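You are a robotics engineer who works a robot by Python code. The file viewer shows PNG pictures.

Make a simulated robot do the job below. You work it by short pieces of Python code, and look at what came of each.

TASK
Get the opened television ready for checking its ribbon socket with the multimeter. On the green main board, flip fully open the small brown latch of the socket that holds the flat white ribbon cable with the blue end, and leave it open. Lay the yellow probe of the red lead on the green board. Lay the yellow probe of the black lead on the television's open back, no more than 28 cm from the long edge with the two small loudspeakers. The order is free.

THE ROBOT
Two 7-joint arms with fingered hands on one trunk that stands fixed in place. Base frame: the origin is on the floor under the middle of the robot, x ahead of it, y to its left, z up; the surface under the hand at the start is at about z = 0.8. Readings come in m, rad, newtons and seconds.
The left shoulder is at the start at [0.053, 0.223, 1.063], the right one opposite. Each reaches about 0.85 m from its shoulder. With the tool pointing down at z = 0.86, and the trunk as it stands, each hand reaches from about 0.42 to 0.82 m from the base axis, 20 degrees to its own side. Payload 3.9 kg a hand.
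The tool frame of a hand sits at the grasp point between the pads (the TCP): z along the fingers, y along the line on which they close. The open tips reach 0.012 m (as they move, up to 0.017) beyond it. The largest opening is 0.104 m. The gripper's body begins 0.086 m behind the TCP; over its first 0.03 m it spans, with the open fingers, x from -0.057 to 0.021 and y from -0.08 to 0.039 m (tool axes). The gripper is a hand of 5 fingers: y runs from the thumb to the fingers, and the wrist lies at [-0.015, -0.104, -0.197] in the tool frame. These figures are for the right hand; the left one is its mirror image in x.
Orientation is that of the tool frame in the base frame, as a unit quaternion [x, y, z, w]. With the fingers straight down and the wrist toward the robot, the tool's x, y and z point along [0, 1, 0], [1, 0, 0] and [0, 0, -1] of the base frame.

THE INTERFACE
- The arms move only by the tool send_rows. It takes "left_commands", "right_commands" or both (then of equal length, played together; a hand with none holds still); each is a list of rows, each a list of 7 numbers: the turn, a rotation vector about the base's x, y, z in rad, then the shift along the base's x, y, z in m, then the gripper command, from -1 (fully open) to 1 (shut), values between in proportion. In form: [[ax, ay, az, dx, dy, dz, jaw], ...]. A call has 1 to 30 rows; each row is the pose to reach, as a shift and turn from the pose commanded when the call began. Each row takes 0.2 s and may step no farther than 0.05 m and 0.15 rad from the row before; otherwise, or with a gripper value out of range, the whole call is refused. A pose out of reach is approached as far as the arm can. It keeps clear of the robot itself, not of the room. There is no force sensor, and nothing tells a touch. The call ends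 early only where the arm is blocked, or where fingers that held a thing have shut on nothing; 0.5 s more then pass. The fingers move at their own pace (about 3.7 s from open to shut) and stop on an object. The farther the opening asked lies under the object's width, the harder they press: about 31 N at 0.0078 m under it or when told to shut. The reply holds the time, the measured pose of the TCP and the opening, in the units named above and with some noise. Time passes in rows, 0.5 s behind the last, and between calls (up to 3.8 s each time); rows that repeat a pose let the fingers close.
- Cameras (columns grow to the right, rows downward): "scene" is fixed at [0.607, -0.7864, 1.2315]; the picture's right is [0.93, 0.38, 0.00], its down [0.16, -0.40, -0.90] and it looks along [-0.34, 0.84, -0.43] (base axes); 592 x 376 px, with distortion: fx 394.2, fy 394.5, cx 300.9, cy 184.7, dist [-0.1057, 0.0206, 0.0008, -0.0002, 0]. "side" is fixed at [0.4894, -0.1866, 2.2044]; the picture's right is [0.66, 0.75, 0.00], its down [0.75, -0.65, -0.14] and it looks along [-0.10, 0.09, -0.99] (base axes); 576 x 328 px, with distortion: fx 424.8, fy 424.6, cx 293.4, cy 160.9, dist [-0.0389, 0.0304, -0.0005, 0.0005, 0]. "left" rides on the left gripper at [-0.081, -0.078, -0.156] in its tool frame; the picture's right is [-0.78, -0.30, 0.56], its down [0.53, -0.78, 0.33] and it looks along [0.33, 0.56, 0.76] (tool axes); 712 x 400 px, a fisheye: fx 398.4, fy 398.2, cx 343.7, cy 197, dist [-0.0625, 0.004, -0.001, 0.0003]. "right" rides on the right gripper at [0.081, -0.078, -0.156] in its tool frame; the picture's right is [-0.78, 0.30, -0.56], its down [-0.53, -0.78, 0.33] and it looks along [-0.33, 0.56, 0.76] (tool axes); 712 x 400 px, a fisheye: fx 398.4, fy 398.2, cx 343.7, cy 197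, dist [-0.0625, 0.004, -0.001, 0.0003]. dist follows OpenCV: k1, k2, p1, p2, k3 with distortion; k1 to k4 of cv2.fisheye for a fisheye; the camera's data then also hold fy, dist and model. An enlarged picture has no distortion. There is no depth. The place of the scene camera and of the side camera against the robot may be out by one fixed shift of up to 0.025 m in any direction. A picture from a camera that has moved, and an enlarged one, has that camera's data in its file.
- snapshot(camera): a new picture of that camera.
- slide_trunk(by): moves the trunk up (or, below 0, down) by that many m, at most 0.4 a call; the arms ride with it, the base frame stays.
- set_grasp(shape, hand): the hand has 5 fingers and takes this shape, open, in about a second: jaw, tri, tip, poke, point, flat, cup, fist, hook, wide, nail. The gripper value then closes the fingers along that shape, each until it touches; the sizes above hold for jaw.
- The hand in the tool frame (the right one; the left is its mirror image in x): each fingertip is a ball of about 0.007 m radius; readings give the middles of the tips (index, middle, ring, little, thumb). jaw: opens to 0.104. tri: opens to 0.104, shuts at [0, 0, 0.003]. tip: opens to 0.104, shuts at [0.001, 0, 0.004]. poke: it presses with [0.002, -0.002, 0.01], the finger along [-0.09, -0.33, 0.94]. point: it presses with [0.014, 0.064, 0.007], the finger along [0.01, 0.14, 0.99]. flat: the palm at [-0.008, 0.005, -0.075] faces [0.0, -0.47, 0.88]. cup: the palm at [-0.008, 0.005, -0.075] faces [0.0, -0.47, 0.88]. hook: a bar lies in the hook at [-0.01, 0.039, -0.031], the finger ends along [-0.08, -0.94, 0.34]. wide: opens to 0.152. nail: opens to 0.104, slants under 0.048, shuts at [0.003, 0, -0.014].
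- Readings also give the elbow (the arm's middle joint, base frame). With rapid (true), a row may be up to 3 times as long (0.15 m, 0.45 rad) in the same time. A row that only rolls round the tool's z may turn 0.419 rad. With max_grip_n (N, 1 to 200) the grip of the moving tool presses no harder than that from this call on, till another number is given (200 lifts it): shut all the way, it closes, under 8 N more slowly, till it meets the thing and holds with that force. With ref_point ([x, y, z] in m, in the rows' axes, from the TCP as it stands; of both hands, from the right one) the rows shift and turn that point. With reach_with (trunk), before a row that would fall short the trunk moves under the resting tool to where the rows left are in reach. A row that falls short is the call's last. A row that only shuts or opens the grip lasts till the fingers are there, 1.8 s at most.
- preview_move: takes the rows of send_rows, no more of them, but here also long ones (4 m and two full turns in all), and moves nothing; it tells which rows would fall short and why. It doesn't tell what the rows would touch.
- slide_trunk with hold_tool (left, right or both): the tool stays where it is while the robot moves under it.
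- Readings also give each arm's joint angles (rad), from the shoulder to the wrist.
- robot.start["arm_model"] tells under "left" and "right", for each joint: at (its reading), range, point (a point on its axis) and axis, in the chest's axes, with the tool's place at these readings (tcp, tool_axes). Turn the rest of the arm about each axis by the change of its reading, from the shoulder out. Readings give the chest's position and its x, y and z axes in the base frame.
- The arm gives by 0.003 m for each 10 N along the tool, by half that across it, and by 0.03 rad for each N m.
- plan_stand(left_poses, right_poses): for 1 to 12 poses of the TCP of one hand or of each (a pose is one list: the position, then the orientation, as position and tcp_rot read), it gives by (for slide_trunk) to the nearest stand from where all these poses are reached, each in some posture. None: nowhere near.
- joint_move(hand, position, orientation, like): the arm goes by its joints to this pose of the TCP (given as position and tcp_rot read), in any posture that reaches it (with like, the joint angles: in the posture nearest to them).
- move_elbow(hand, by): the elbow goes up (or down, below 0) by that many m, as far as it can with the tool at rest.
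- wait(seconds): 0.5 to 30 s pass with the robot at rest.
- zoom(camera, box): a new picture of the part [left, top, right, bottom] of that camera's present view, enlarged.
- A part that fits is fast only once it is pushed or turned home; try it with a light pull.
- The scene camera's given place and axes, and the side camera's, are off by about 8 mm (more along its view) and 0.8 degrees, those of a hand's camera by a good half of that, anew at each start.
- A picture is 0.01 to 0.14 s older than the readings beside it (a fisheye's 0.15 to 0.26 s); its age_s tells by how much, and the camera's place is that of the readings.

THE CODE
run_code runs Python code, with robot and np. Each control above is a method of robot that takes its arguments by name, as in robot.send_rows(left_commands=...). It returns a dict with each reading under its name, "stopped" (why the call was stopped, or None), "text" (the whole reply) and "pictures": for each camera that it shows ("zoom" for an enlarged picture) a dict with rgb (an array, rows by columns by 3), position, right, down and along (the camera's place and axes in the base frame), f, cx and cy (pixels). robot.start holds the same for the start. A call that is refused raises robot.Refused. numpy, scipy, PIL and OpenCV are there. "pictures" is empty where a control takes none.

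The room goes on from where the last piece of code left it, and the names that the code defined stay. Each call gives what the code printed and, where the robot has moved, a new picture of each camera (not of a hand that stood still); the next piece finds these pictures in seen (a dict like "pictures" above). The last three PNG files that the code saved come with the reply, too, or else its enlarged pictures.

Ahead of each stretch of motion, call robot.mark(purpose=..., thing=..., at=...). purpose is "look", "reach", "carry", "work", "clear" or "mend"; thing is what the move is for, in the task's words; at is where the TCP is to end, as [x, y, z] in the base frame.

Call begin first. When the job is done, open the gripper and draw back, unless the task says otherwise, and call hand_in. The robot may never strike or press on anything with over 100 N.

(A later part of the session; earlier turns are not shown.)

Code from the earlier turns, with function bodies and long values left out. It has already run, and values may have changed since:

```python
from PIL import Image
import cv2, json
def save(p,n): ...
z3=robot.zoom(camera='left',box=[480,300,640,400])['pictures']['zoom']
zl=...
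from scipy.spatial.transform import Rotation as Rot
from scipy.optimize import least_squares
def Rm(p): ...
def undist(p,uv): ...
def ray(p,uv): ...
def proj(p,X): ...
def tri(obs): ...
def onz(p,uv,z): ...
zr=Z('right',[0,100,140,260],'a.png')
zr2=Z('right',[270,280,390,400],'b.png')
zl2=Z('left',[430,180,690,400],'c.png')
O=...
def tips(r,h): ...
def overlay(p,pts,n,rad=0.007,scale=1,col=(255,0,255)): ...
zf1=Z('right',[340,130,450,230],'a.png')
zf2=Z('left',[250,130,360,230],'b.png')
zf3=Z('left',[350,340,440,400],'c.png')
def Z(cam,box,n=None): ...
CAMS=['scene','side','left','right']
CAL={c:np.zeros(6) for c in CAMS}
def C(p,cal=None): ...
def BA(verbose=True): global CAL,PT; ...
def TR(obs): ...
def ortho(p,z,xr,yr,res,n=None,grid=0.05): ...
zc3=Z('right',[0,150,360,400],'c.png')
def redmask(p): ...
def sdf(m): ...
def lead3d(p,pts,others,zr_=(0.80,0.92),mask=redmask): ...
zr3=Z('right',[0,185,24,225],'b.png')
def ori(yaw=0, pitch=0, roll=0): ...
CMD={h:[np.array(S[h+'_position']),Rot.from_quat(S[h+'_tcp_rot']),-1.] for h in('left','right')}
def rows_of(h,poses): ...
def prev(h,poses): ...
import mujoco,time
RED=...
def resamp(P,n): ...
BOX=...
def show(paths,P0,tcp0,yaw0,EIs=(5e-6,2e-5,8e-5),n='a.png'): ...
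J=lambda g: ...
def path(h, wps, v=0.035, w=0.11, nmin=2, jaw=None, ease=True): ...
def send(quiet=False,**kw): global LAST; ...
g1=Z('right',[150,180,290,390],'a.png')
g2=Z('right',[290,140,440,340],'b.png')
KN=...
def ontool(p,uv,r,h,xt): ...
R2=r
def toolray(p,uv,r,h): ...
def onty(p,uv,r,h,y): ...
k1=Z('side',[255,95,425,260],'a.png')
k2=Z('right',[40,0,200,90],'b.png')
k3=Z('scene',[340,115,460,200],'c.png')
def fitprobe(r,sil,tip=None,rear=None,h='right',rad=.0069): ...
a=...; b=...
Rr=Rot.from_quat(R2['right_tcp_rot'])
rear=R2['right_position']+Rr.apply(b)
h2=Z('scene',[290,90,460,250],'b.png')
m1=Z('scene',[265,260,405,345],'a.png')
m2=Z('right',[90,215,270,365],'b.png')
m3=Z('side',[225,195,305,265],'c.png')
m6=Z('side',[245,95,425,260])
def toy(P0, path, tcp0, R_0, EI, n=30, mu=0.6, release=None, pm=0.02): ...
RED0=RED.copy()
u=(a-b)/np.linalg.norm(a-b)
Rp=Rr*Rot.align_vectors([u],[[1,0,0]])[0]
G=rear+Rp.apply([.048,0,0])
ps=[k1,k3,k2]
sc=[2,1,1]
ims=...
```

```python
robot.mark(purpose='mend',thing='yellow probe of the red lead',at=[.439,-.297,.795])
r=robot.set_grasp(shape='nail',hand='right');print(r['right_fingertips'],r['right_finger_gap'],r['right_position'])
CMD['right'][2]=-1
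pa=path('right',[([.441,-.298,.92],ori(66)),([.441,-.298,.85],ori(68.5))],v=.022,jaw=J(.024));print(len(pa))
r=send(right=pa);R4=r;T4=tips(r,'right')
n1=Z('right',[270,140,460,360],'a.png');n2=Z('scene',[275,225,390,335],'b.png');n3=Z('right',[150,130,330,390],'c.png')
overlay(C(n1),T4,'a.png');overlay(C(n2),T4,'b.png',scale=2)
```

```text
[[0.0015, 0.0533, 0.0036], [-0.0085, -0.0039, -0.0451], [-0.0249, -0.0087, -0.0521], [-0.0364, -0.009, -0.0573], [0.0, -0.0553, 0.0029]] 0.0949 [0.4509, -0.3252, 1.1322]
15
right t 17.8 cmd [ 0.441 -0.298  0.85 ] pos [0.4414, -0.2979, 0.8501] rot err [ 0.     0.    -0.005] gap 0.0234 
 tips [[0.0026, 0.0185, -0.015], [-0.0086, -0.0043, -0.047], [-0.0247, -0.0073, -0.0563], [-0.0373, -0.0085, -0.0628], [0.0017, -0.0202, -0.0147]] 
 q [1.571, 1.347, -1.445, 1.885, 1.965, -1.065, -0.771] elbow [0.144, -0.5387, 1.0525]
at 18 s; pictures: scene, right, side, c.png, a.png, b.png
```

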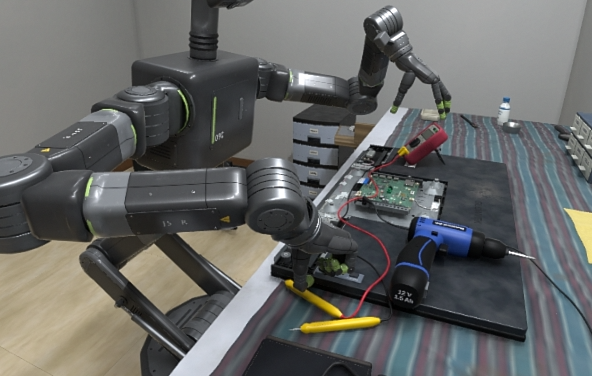

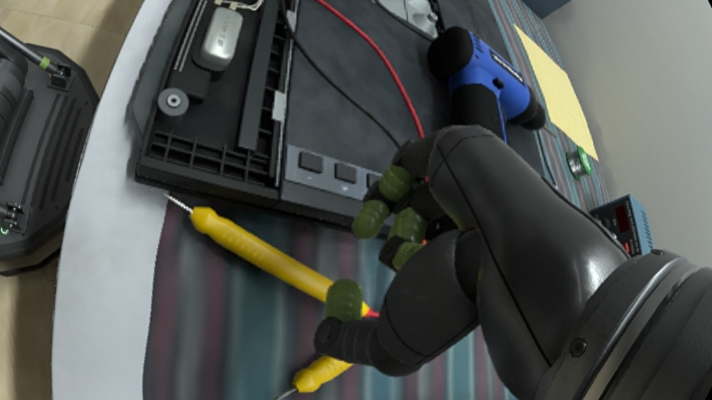

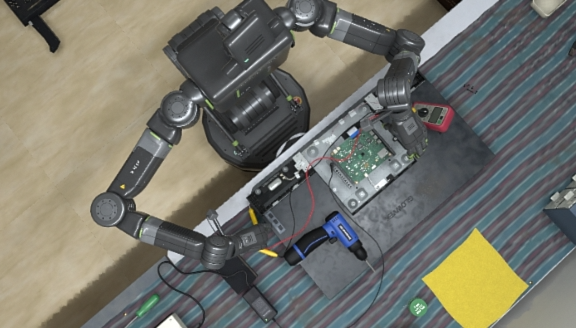

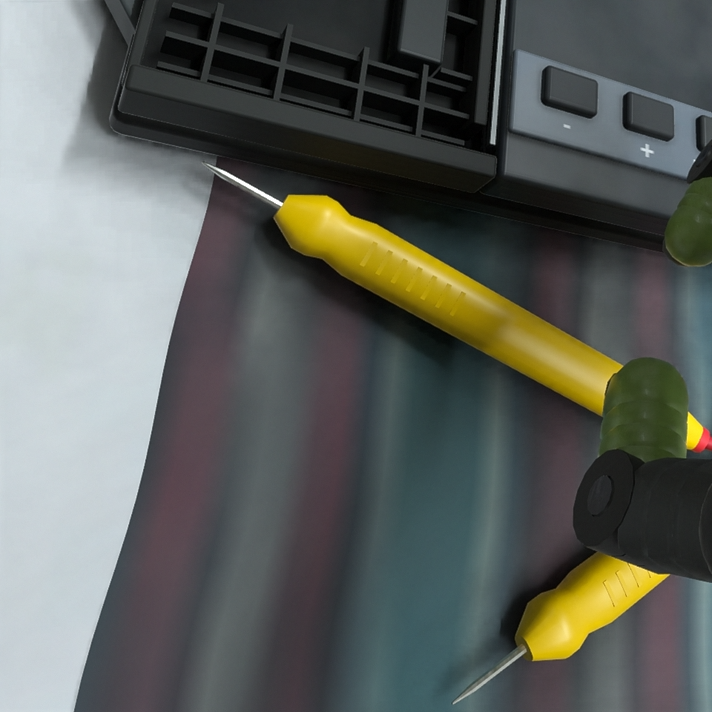

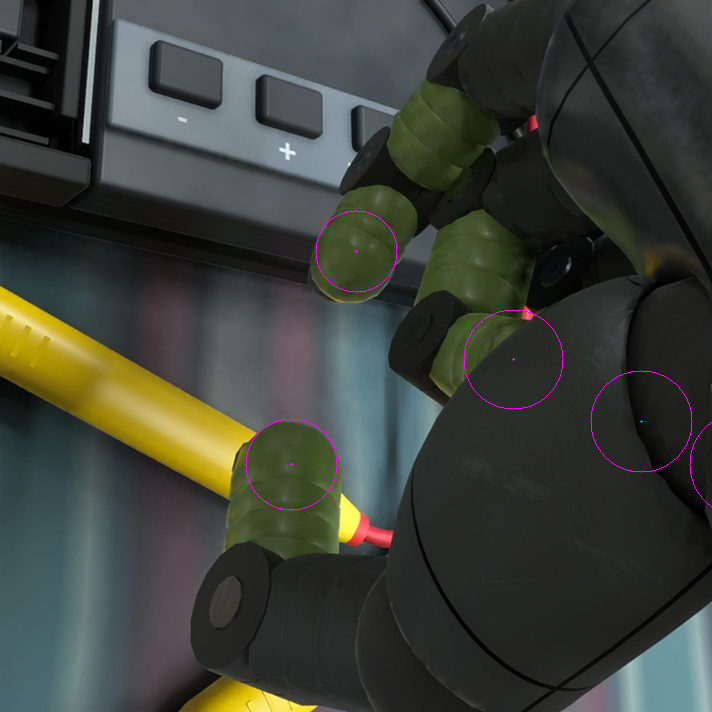

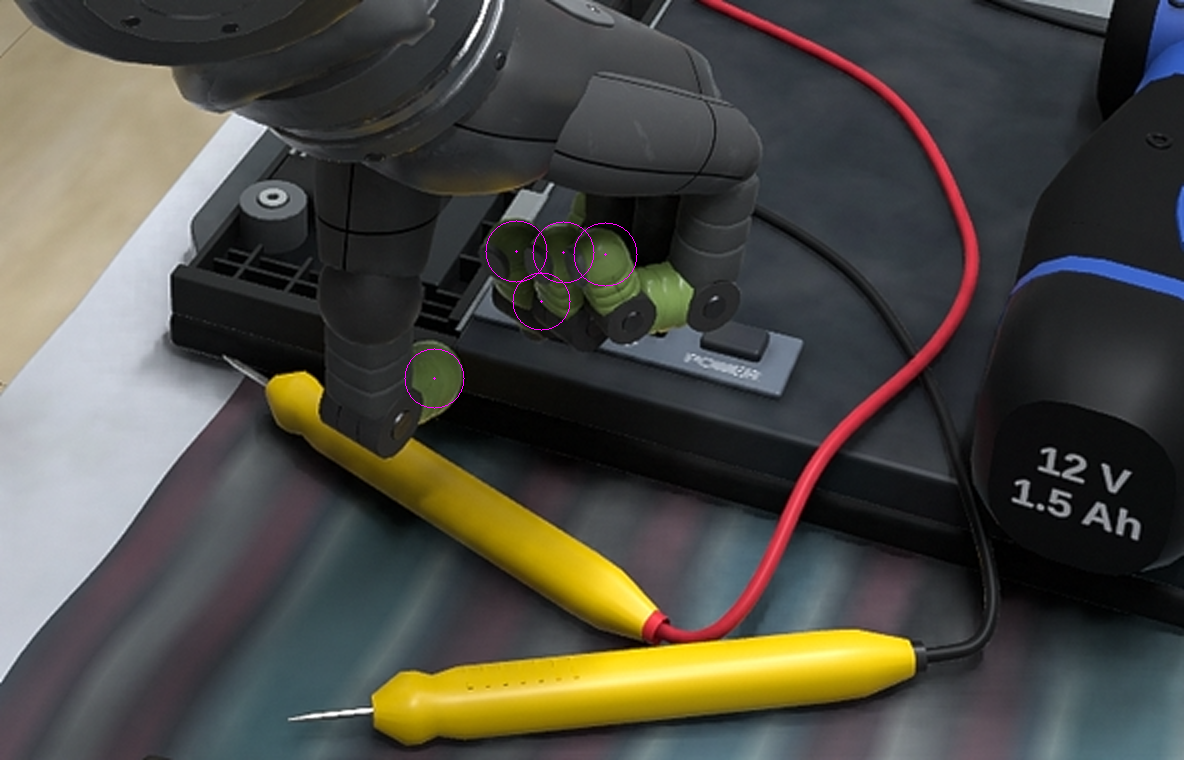

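```python
JN={}
for n,uv,x in(('thIP',(226,601),.010),('iDIP',(365,160),.011),('iPIP',(458,42),.014),('mDIP',(421,326),-.001),('rPIP?',(557,270),-.02),('inail',(312,285),.007),('tnail',(240,447),.007)):
    JN[n]=ontool(n1,uv,R4,'right',x);print(n,JN[n])
print('thIP scene',ontool(n2,(200,212),R4,'right',-.007),'little PIP',ontool(n2,(357,153),R4,'right',-.052),ontool(n2,(316,160),R4,'right',-.047))
O['rtip2']+=[(n3,(201,162))];O['btip']+=[(n3,(452,704))];O['minus']+=[(n3,(571,89))];O['plus']+=[(n3,(650,114))];O['rend2']+=[(n1,(358,530))]
# per-stop pose corrections
for p in(zr,zr2,zf1,zr3,zc3):p['stop']='r0'
for p in(g1,g2):p['stop']='r1'
m2['stop']='r3';n1['stop']=n3['stop']='r4'
for p in(z3,zl,zl2,zf2,zf3):p['stop']='l0'
ST={}
def C(p,cal=None,st=None,own=False):
    cal=cal or CAL;st=ST if st is None else st
    q=dict(p);c=cal[p['cam']].copy();R=Rm(p)
    if not own and p.get('stop') in st: c=c+st[p['stop']]
    R2_=R@cv2.Rodrigues(c[:3])[0]
    q['position']=np.array(p['position'])+R@c[3:]+(cal['shift'] if p['cam'] in('scene','side') else 0)
    q['right'],q['down'],q['along']=R2_.T
    return q
def toolray(p,uv,r,h):
    o,d=ray(C(p,own=True),uv);R=Rot.from_quat(r[h+'_tcp_rot']);return R.inv().apply(o-r[h+'_position']),R.inv().apply(d)
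def ontool(p,uv,r,h,xt):
    o,d=toolray(p,uv,r,h);return o+d*(xt-o[0])/d[0]
def BA(verbose=True,sp=.0005,sr=.0015):
    global CAL,PT,ST
    names=list(O);stops=sorted({p['stop'] for n in names for p,_ in O[n] if 'stop' in p});ns=len(stops)
    ob=[(i,p,undist(p,uv)[0]) for i,n in enumerate(names) for p,uv in O[n]]
    kn=[(p,undist(p,uv)[0],X,s) for p,uv,X,s in KN]
    def unpack(x):
        cal={c:x[6*i:6*i+6] for i,c in enumerate(CAMS)};cal['shift']=x[24:27]
        return cal,dict(zip(stops,x[27:27+6*ns].reshape(-1,6))),x[27+6*ns:].reshape(-1,3)
    def f(x):
        cal,st,P=unpack(x);r=[];cache={}
        def e(p,d,X,own=False):
            k=(id(p),own)
            if k not in cache: q=C(p,cal,st,own);cache[k]=(q['position'],Rm(q))
            o,R=cache[k];v=(X-o)@R;return v-d*(v@d),v@d
        for i,p,d in ob:
            a,L=e(p,d,P[i]);r.append(a/(0.0001+0.0005*L))
        for p,d,X,s in kn: r.append(e(p,d,X,True)[0]/s)
        for c in CAMS:
            k=1 if c in('scene','side') else .55
            r+=[cal[c][:3]/(0.010*k),cal[c][3:]/(np.array([.005,.005,.009])*k)]
        r.append(cal['shift']/0.014)
        for s in st.values(): r+=[s[:3]/sr,s[3:]/sp]
        return np.concatenate(r)
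    x0=np.r_[np.concatenate([CAL[c] for c in CAMS]),CAL['shift'],np.concatenate([ST.get(s,np.zeros(6)) for s in stops]),np.concatenate([TR(O[n])[0] for n in names])]
    s=least_squares(f,x0,loss='soft_l1',f_scale=2,x_scale=0.01,max_nfev=25)
    CAL,ST,P=unpack(s.x);PT=dict(zip(names,P))
    if verbose:
        print(CAL,ST,s.cost)
        for n in (names if verbose is True else verbose): print(n,PT[n],TR(O[n])[1])
BA(['rtip2','rend2','btip','bfront','bend','minus','nl','nr'])
```

```text
thIP [ 0.01   -0.0453 -0.0243]
iDIP [ 0.011   0.0287 -0.0233]
iPIP [ 0.014   0.0402 -0.0457]
mDIP [-0.001   0.0003 -0.0341]
rPIP? [-0.02    0.0208 -0.0386]
inail [ 0.007   0.0098 -0.0122]
tnail [ 0.007  -0.0187 -0.0071]
thIP scene [-0.007  -0.0405 -0.0185] little PIP [-0.052   0.012  -0.0455] [-0.047  -0.0106 -0.0516]
{'scene': array([ 0.0098, -0.0009,  0.0018,  0.0006, -0.0025, -0.0028]), 'side': array([-0.01  , -0.0053, -0.0044,  0.0002, -0.0014,  0.0022]), 'left': array([-0.0042, -0.0067,  0.0013, -0.0021, -0.0028,  0.0027]), 'right': array([ 0.0048,  0.0031, -0.0032, -0.002 ,  0.0004, -0.0099]), 'shift': array([-0.004 ,  0.0143,  0.0204])} {'l0': array([-0.0006, -0.0008,  0.    , -0.0002,  0.0001, -0.    ]), 'r0': array([-0.0004,  0.0022,  0.0003,  0.0002, -0.    ,  0.    ]), 'r1': array([-0.0017,  0.    ,  0.0007, -0.0001,  0.0006,  0.0001]), 'r3': array([ 0.0015, -0.0028, -0.0032, -0.0004,  0.0002,  0.0003]), 'r4': array([ 0.0015,  0.0012,  0.001 ,  0.0006, -0.0017, -0.0006])} 89.05089478184473
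rtip2 [ 0.3522 -0.2629  0.809 ] [0.0009, 0.0006, 0.0018, 0.0008]
rend2 [ 0.4872 -0.3152  0.8104] [0.0005, 0.0009, 0.0009, 0.0003]
btip [ 0.4195 -0.3723  0.809 ] [0.0002, 0.0007, 0.0001, 0.0011, 0.0001]
bfront [ 0.436  -0.3628  0.8092] [0.0007, 0.0008, 0.0002]
bend [ 0.5451 -0.3008  0.8091] [0.0007, 0.0007, 0.0007, 0.0005]
minus [ 0.4318 -0.2316  0.8325] [0.0002, 0.0002, 0.0002, 0.0008, 0.0006]
nl [0.4147 0.1701 0.8363] [0.0005, 0.0001, 0.0004]
nr [0.4142 0.1368 0.8359] [0.0004, 0.0, 0.0007, 0.0003]
at 18 s; pictures: none, as the robot has not moved
```

```python
O['rtip2']=O['rtip2'][:3];O['rend2']=O['rend2'][:3]
O['rtip3']=[(n3,(201,162)),(n2,(111,178.5))];O['rend3']=[(n1,(358,530)),(n2,(327.5,313))]
KN+=[(n1,(291,466),T4[4],.0007),(n2,(217,187),T4[4],.001)]
BA(['rtip2','rend2','rtip3','rend3','btip','bfront','bend','minus','nl','nr'])
for k in('rtip3','rend3','bfront','btip'):print(k,Rot.from_quat(R4['right_tcp_rot']).inv().apply(PT[k]-R4['right_position']))
print(onz(C(n3),(497,158),.828),onz(C(n3),(505,180),.826),onz(C(n3),(660,212),.826))
```

```text
{'scene': array([ 0.01  , -0.0011,  0.0016,  0.0007, -0.0023, -0.0031]), 'side': array([-0.0103, -0.0054, -0.0046,  0.0002, -0.0017,  0.0017]), 'left': array([-0.0042, -0.0068,  0.0011, -0.002 , -0.0028,  0.0027]), 'right': array([ 0.0052,  0.0034, -0.0036, -0.0021,  0.0005, -0.01  ]), 'shift': array([-0.0041,  0.0145,  0.0204])} {'l0': array([-0.0006, -0.0008, -0.    , -0.0002,  0.0001, -0.    ]), 'r0': array([-0.0005,  0.0023,  0.0006,  0.0002, -0.    , -0.    ]), 'r1': array([-0.0018, -0.0001,  0.0006, -0.0001,  0.0006,  0.0002]), 'r3': array([ 0.0012, -0.0024, -0.0031, -0.0004,  0.0002,  0.0003]), 'r4': array([ 0.002 ,  0.001 ,  0.0007,  0.0005, -0.0016, -0.0007])} 87.03097237758396
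rtip2 [ 0.3527 -0.2631  0.8094] [0.001, 0.0008, 0.0015]
rend2 [ 0.4873 -0.316   0.8104] [0.0004, 0.0008, 0.001]
rtip3 [ 0.352  -0.2631  0.8088] [0.0001, 0.0001]
rend3 [ 0.4872 -0.315   0.8102] [0.0004, 0.0004]
btip [ 0.4195 -0.3725  0.8089] [0.0002, 0.0007, 0.0001, 0.0011, 0.0002]
bfront [ 0.4361 -0.3629  0.8091] [0.0007, 0.0008, 0.0002]
bend [ 0.5453 -0.301   0.8091] [0.0007, 0.0007, 0.0007, 0.0006]
minus [ 0.4318 -0.2317  0.8324] [0.0002, 0.0002, 0.0003, 0.0007, 0.0005]
nl [0.4147 0.17   0.8363] [0.0005, 0.0001, 0.0004]
nr [0.4142 0.1368 0.8359] [0.0004, 0.0, 0.0007, 0.0003]
rtip3 [ 0.096  -0.0009  0.0413]
rend3 [-0.0489  0.0011  0.0399]
bfront [-0.0192 -0.0624  0.041 ]
btip [-0.0074 -0.0774  0.0412]
[ 0.4139 -0.2544  0.828 ] [ 0.4173 -0.2588  0.826 ] [ 0.4638 -0.2578  0.826 ]
at 18 s; pictures: none, as the robot has not moved
```

```python
pa=path('right',[([.4408,-.2985,.795],)],v=.010)
pa+=[(pa[-1][0],pa[-1][1],1.0)]
r=send(right=pa,max_grip_n=6);R5=r;T5=tips(r,'right')
o1=Z('right',[200,140,440,380],'a.png');o2=Z('scene',[275,250,390,340],'b.png');overlay(C(o2),T5[[0,4]],'b.png',scale=2)
```

```text
right t 20.7 cmd [ 0.4408 -0.2985  0.795 ] pos [0.443, -0.2989, 0.8007] rot err [ 0.0166 -0.0092 -0.009 ] gap 0.0115 
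 tips [[0.0035, 0.0104, -0.0148], [-0.0095, -0.0036, -0.0515], [-0.0253, -0.0075, -0.0595], [-0.0359, -0.008, -0.0664], [0.0013, -0.0126, -0.0156]] 
 q [1.482, 1.335, -1.513, 1.85, 1.963, -0.927, -0.866] elbow [0.1453, -0.5372, 1.0434]
at 21 s; pictures: scene, right, side, a.png, b.png
```

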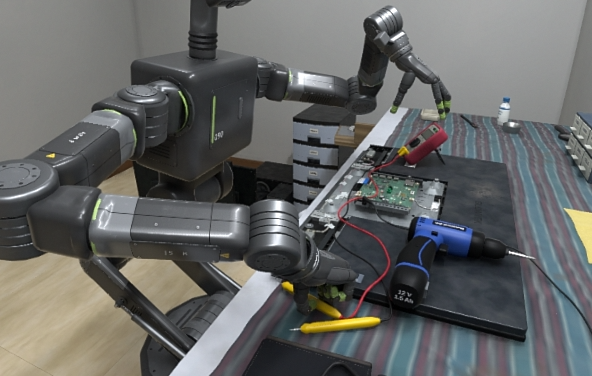

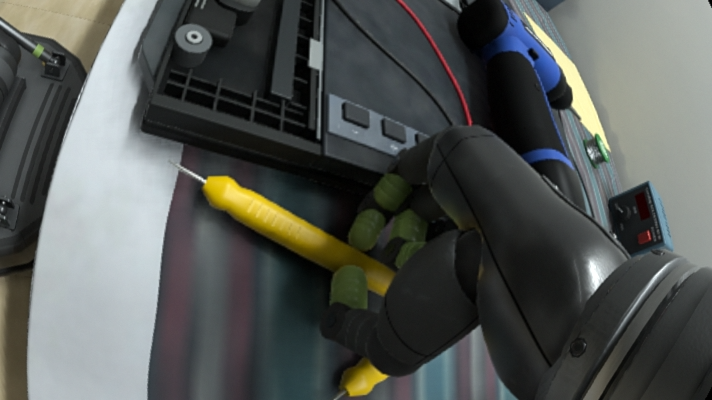

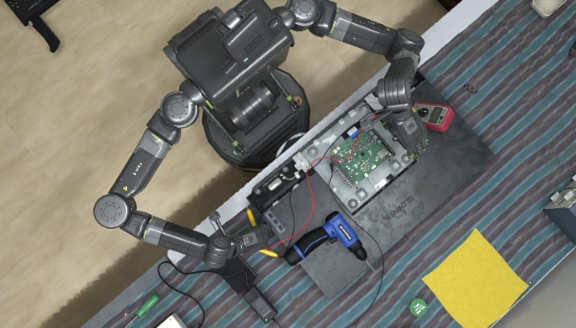

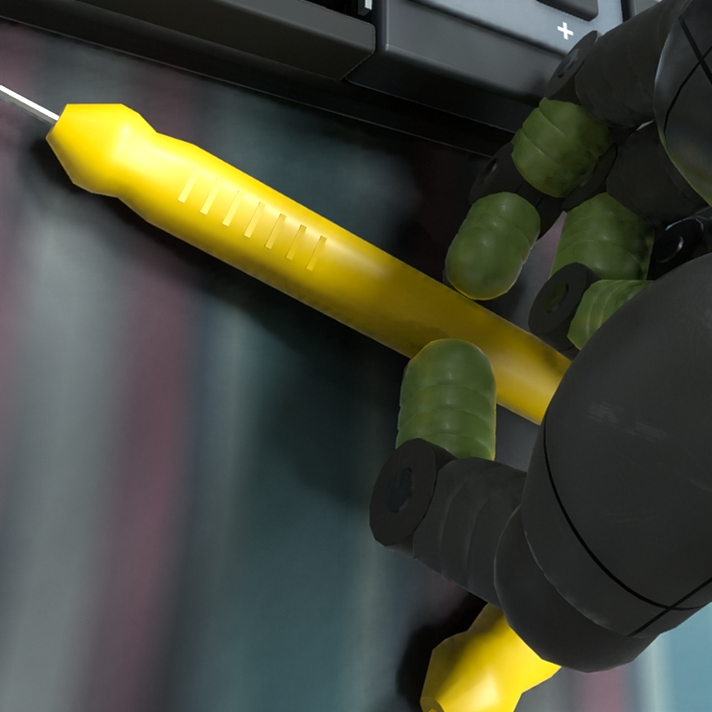

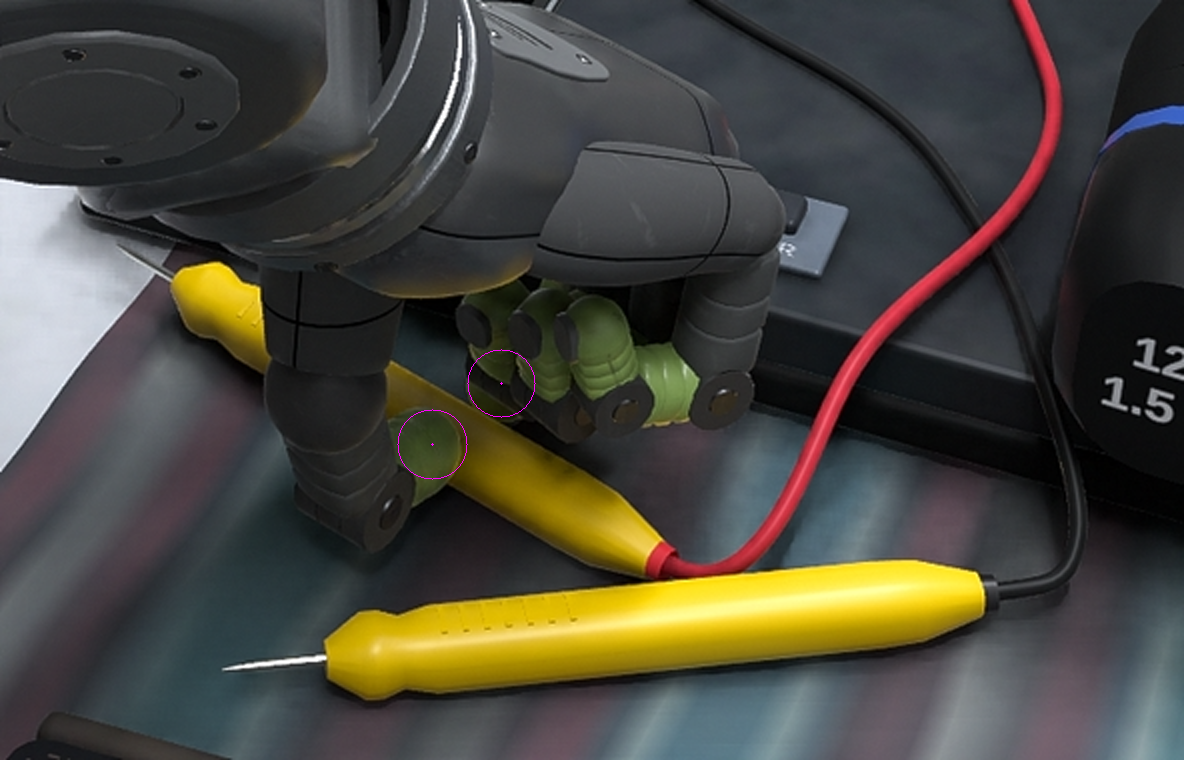

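```python
o1['stop']='r5'
a,b=fitprobe(R5,[(o1,(230,166)),(o1,(400,259)),(o1,(200,245)),(o1,(380,342)),(o2,(250,257.5)),(o2,(280,276)),(o2,(270,227)),(o2,(300,244.5))],(o2,(59,121.5)),(o2,(331,280)))
Rr=Rot.from_quat(R5['right_tcp_rot']);print(R5['right_position']+Rr.apply(a),R5['right_position']+Rr.apply(b),T5)
o3=Z('right',[330,140,440,260],'a.png');o4=Z('right',[305,230,405,350],'b.png');o5=Z('scene',[300,282,336,316],'c.png')
```

```text
tip [ 0.1    -0.0064 -0.0064] rear [-0.0439  0.0025 -0.0036] res [ 0.1  0.8  0.2  0.4  0.5  0.6 -0.2 -0.2 -0.1  0.1  0.1 -0.9  0.3  0.3 -0. ]
[ 0.3478 -0.2675  0.8067] [ 0.4846 -0.3131  0.8045] [[ 0.4435 -0.2882  0.8157]
 [ 0.45   -0.3066  0.8521]
 [ 0.4631 -0.3163  0.8601]
 [ 0.4727 -0.3209  0.867 ]
 [ 0.4369 -0.3103  0.8161]]
at 21 s; pictures: a.png, b.png, c.png
```

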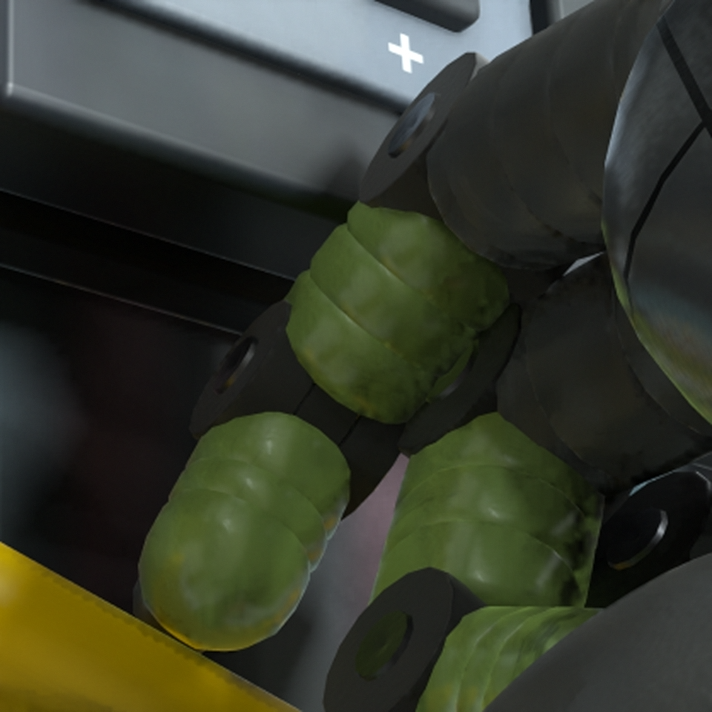

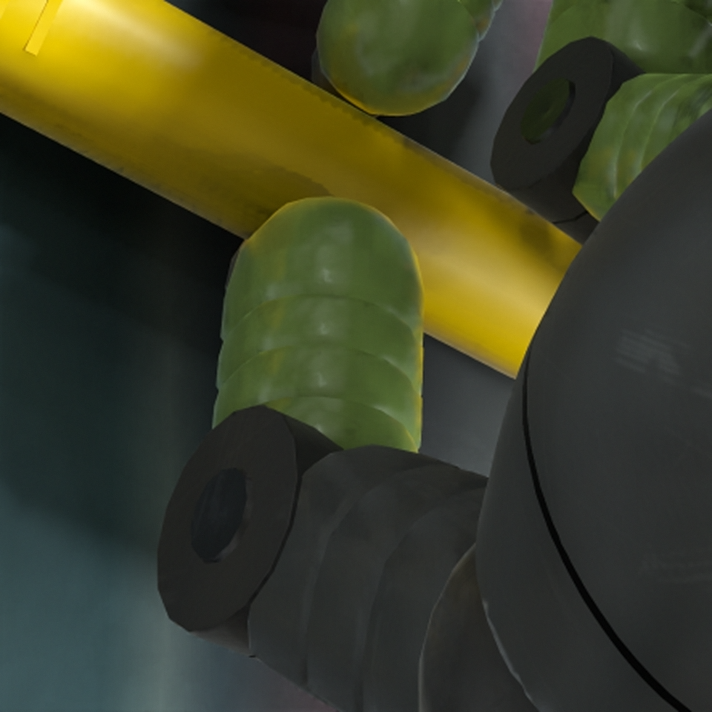

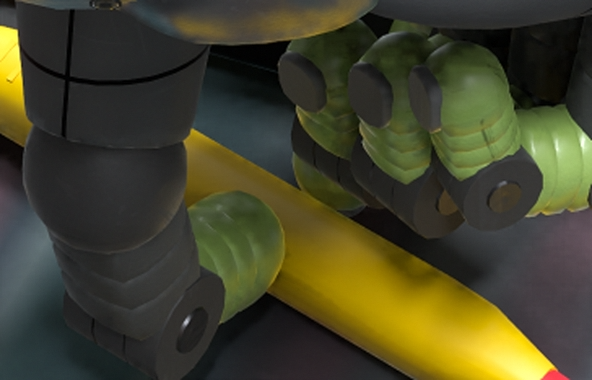

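```python
tb=lambda X,r=R5,h='right':np.array(r[h+'_position'])+Rot.from_quat(r[h+'_tcp_rot']).apply(X)
for n,p,uv,x in(('iDIP',o3,(237,362),.0115),('iPIP',o3,(411,123),.014),('mPIP',o3,(455,372),-.001),('mDIP',o3,(381,645),-.002),('rPIP',o3,(637,540),-.02),('thIP',o4,(219,515),.010)):
    X=ontool(p,uv,R5,'right',x);print(n,X,tb(X))
print('rear now',onz(C(o2),(331,280),.809),'before',onz(C(n2),(327.5,313),.809),'tip now',onz(C(o2),(59,121.5),.809),onz(C(n2),(111,178.5),.809))
print('plus sign',onz(C(o3),(405,52),.8295),onz(C(n3),(647,151),.8295),onz(C(m2),(394,188),.8295),TR([(o3,(405,52)),(m1,(307,70))]),TR([(n3,(647,151)),(m1,(307,70))]))
print('edge',onz(C(o3),(10,92),.826),onz(C(o3),(300,215),.826),TR([(o3,(10,92)),(m1,(201,78))]))
o6=Z('right',[130,100,260,230],'a.png');o7=Z('right',[300,330,400,400],'b.png');o8=Z('scene',[262,255,322,300],'c.png')
```

```text
iDIP [ 0.0115  0.0252 -0.0206] [ 0.4416 -0.2716  0.8217]
iPIP [ 0.014   0.0399 -0.0407] [ 0.4446 -0.2574  0.8421]
mPIP [-0.001   0.0271 -0.0339] [ 0.4538 -0.2747  0.8351]
mDIP [-0.002   0.0016 -0.0323] [ 0.4451 -0.2987  0.833 ]
rPIP [-0.02    0.0207 -0.0377] [ 0.4689 -0.2878  0.8389]
thIP [ 0.01   -0.0375 -0.023 ] [ 0.4195 -0.3303  0.823 ]
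rear now [ 0.4859 -0.3163  0.809 ] before [ 0.4866 -0.3146  0.809 ] tip now [ 0.3492 -0.2699  0.809 ] [ 0.3521 -0.2634  0.809 ]
plus sign [ 0.4569 -0.2402  0.8295] [ 0.4574 -0.2424  0.8295] [ 0.4575 -0.2421  0.8295] (array([ 0.4567, -0.2407,  0.8293]), [0.0005, 0.0005]) (array([ 0.457 , -0.2427,  0.8302]), [0.0001, 0.0001])
edge [ 0.4163 -0.2552  0.826 ] [ 0.446  -0.2583  0.826 ] (array([ 0.416 , -0.2561,  0.8252]), [0.0012, 0.0012])
at 21 s; pictures: a.png, b.png, c.png
```

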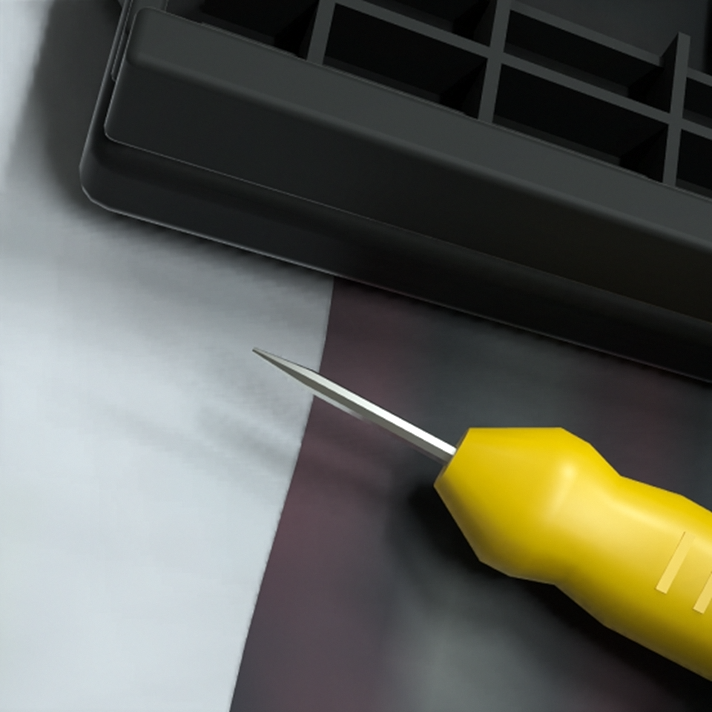

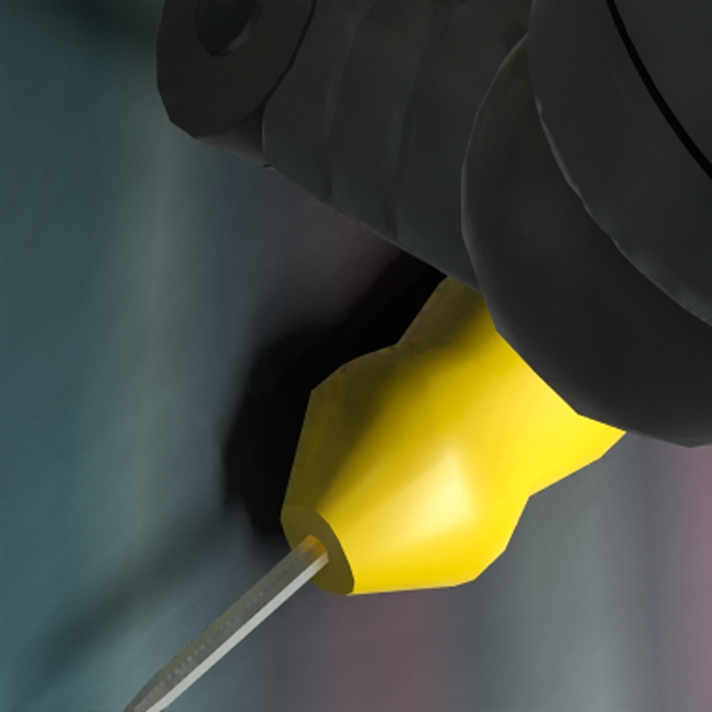

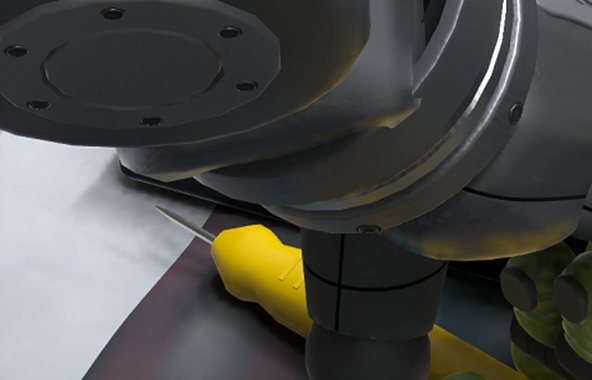

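```python
p0,r0,_=CMD['right']
r=send(right=[(p0+[-.0005,-.001,.0015],r0,J(.026))]);R6=r;T6=tips(r,'right');print(T6)
o1=Z('right',[280,150,440,350],'a.png');o2=Z('scene',[275,250,390,340],'b.png');overlay(C(o2),T6[[0,4]],'b.png',scale=2)
```

```text
right t 21.5 cmd [ 0.4403 -0.2995  0.7965] pos [0.4416, -0.3022, 0.8007] rot err [ 0.0126 -0.0085 -0.0113] gap 0.0155 
 tips [[0.0037, 0.0112, -0.0163], [-0.0089, -0.0037, -0.0515], [-0.0243, -0.0065, -0.0596], [-0.0359, -0.008, -0.0664], [0.0013, -0.0162, -0.016]] 
 q [1.484, 1.339, -1.513, 1.854, 1.957, -0.93, -0.862] elbow [0.1445, -0.5394, 1.0449]
[[ 0.4423 -0.2906  0.8172]
 [ 0.448  -0.3096  0.8522]
 [ 0.4611 -0.3181  0.8603]
 [ 0.4713 -0.324   0.8671]
 [ 0.4342 -0.3169  0.8165]]
at 22 s; pictures: scene, right, side, a.png, b.png
```

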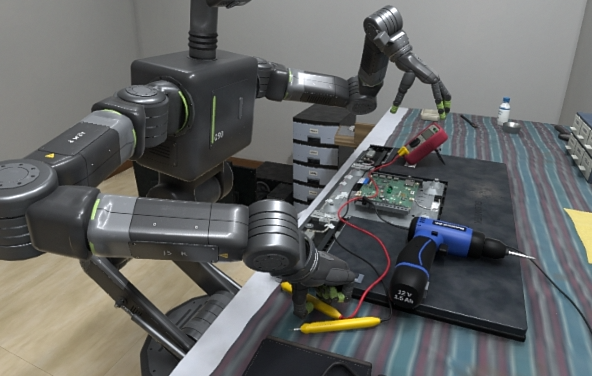

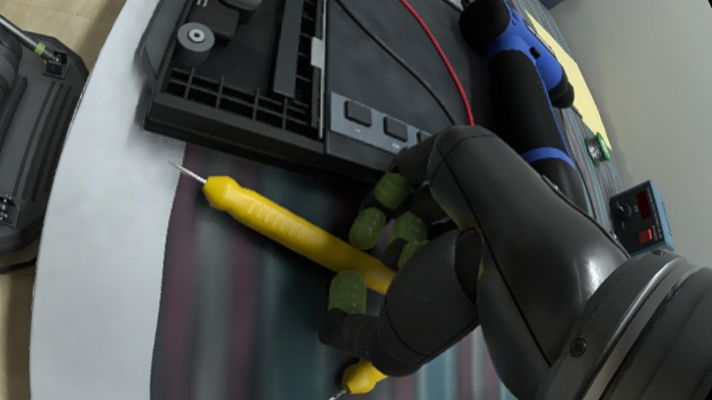

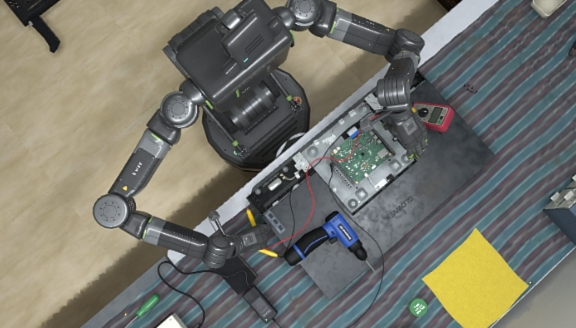

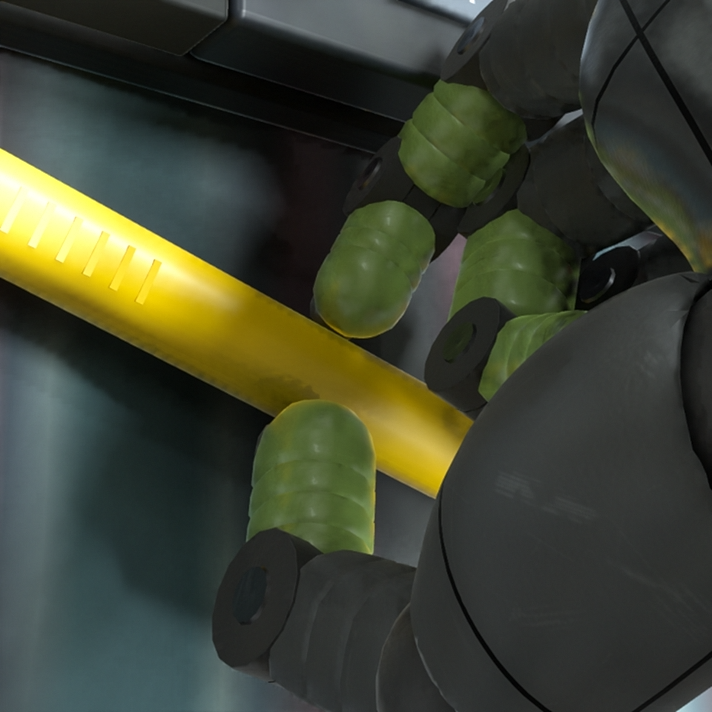

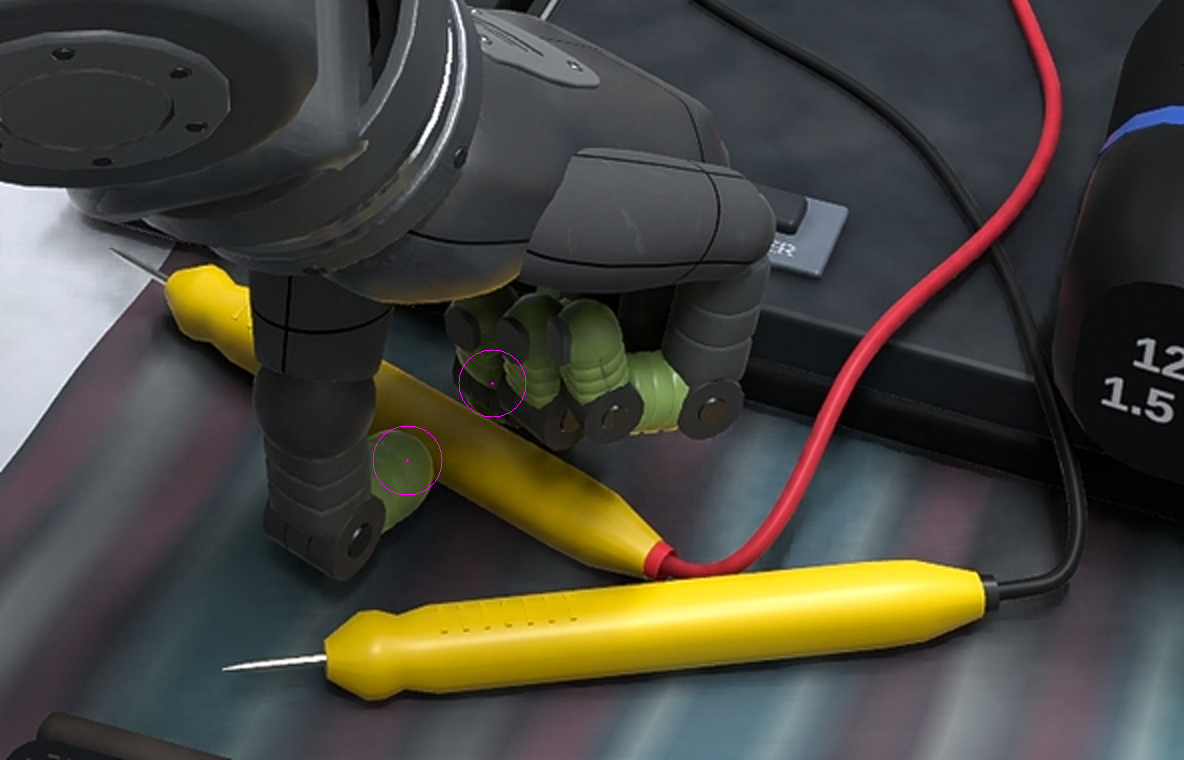

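```python
r0=ori(68.5)
pa=[(np.array([.4392,-.3045,.7985]),r0,J(.028)),(np.array([.4382,-.3070,.7985]),r0,J(.028)),(np.array([.4380,-.3074,.7975]),r0,J(.028)),(np.array([.4380,-.3075,.7965]),r0,J(.028)),(np.array([.4380,-.3075,.7955]),r0,J(.028))]
r=send(right=pa,max_grip_n=10);R7=r;T7=tips(r,'right');print(T7)
o1=Z('right',[280,150,440,380],'a.png');o2=Z('scene',[275,250,390,340],'b.png');overlay(C(o2),T7[[0,4]],'b.png',scale=2)
```

```text
right t 23.2 cmd [ 0.438  -0.3075  0.7955] pos [0.4389, -0.3097, 0.7979] rot err [ 0.0095 -0.0038 -0.0031] gap 0.0308 
 tips [[0.0015, 0.0233, -0.0126], [-0.009, -0.0045, -0.0475], [-0.0239, -0.0068, -0.0555], [-0.0373, -0.0078, -0.0622], [0.0021, -0.0227, -0.0149]] 
 q [1.475, 1.349, -1.511, 1.845, 1.967, -0.941, -0.887] elbow [0.1429, -0.5386, 1.0466]
[[ 0.4461 -0.2876  0.8107]
 [ 0.4454 -0.3177  0.8454]
 [ 0.4584 -0.3254  0.8533]
 [ 0.4704 -0.3313  0.86  ]
 [ 0.4285 -0.3302  0.8126]]
at 23 s; pictures: scene, right, side, a.png, b.png
```

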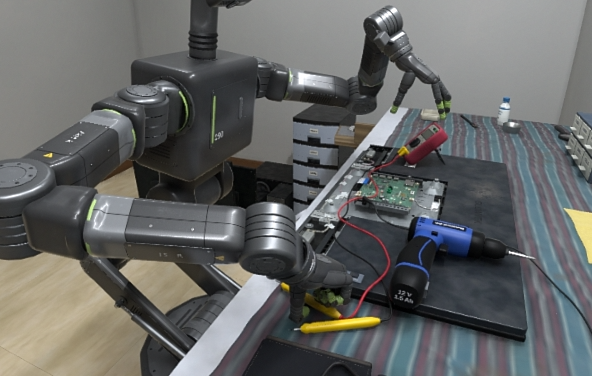

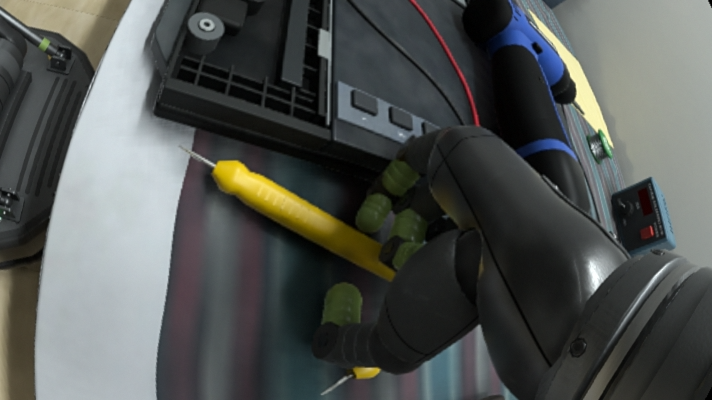

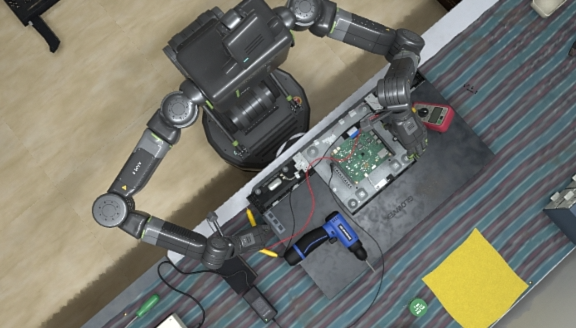

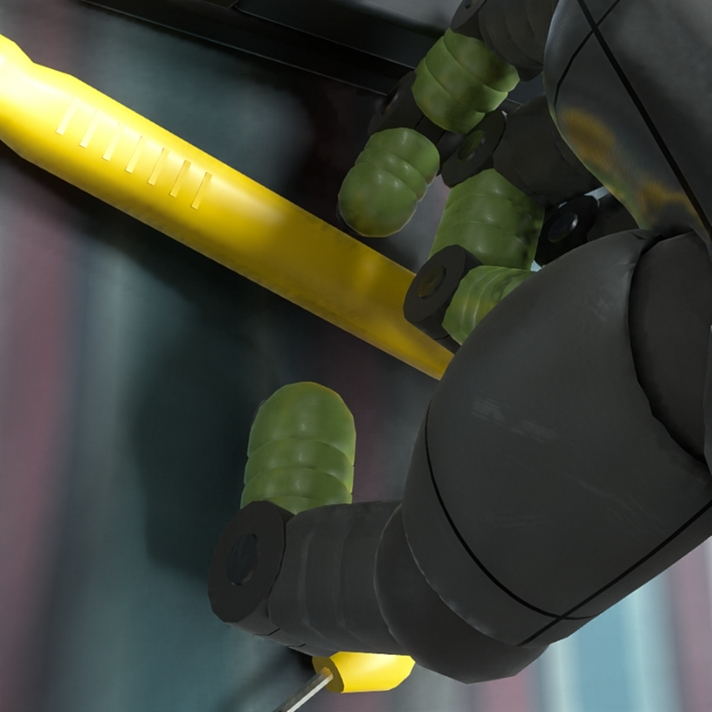

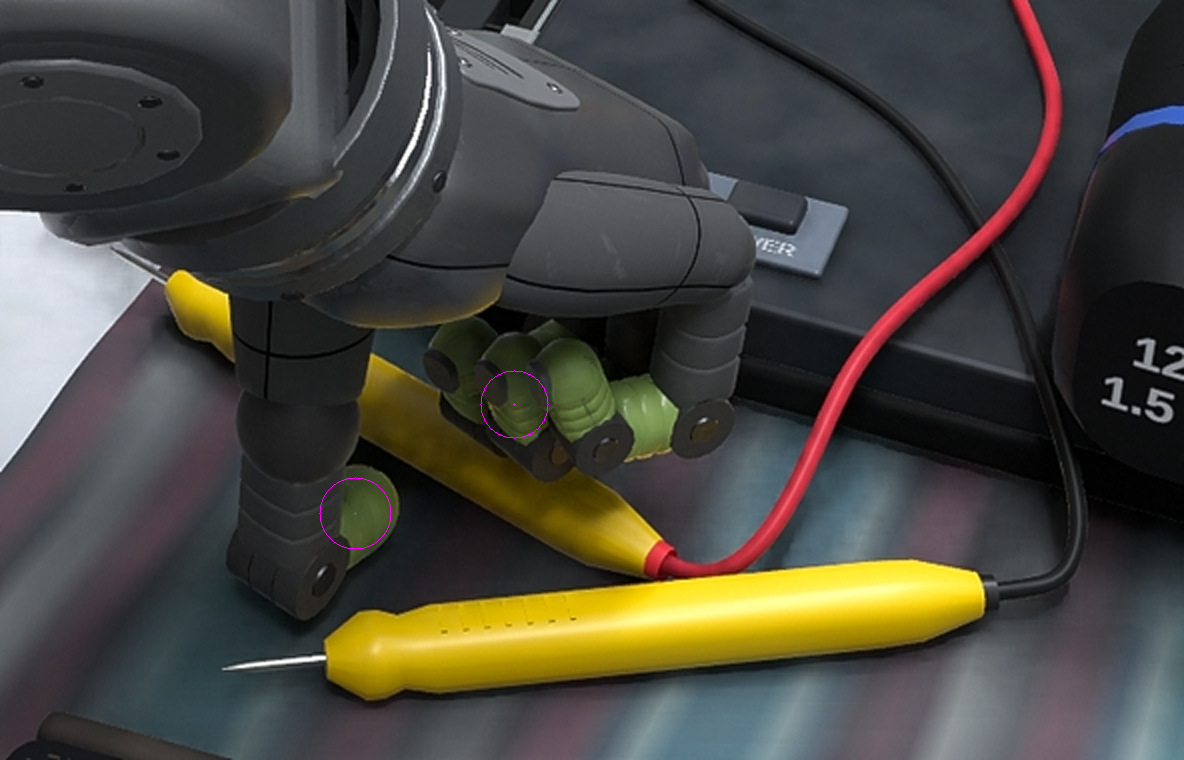

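```python
r=send(right=[(np.array([.4380,-.3075,.7935]),r0,J(.022)),(np.array([.4380,-.3075,.7935]),r0,1.0)],max_grip_n=8);R8=r;T8=tips(r,'right');print(T8)
o1=Z('right',[200,140,440,380],'a.png');o2=Z('scene',[275,250,390,340],'b.png');overlay(C(o2),T8[[0,4]],'b.png',scale=2)
```

```text
right t 24.8 cmd [ 0.438  -0.3075  0.7935] pos [0.4394, -0.3075, 0.7941] rot err [ 0.0007  0.0039 -0.0011] gap 0.0123 
 tips [[0.004, 0.0118, -0.0147], [-0.0077, -0.0031, -0.0574], [-0.0244, -0.0076, -0.0642], [-0.0363, -0.0059, -0.0701], [0.003, -0.0132, -0.0164]] 
 q [1.471, 1.344, -1.513, 1.843, 1.957, -0.944, -0.883] elbow [0.1427, -0.5357, 1.0448]
[[ 0.4401 -0.2951  0.8088]
 [ 0.4456 -0.3133  0.8515]
 [ 0.4596 -0.3236  0.8582]
 [ 0.4713 -0.3264  0.8641]
 [ 0.4318 -0.3187  0.8105]]
at 25 s; pictures: scene, right, side, a.png, b.png
```

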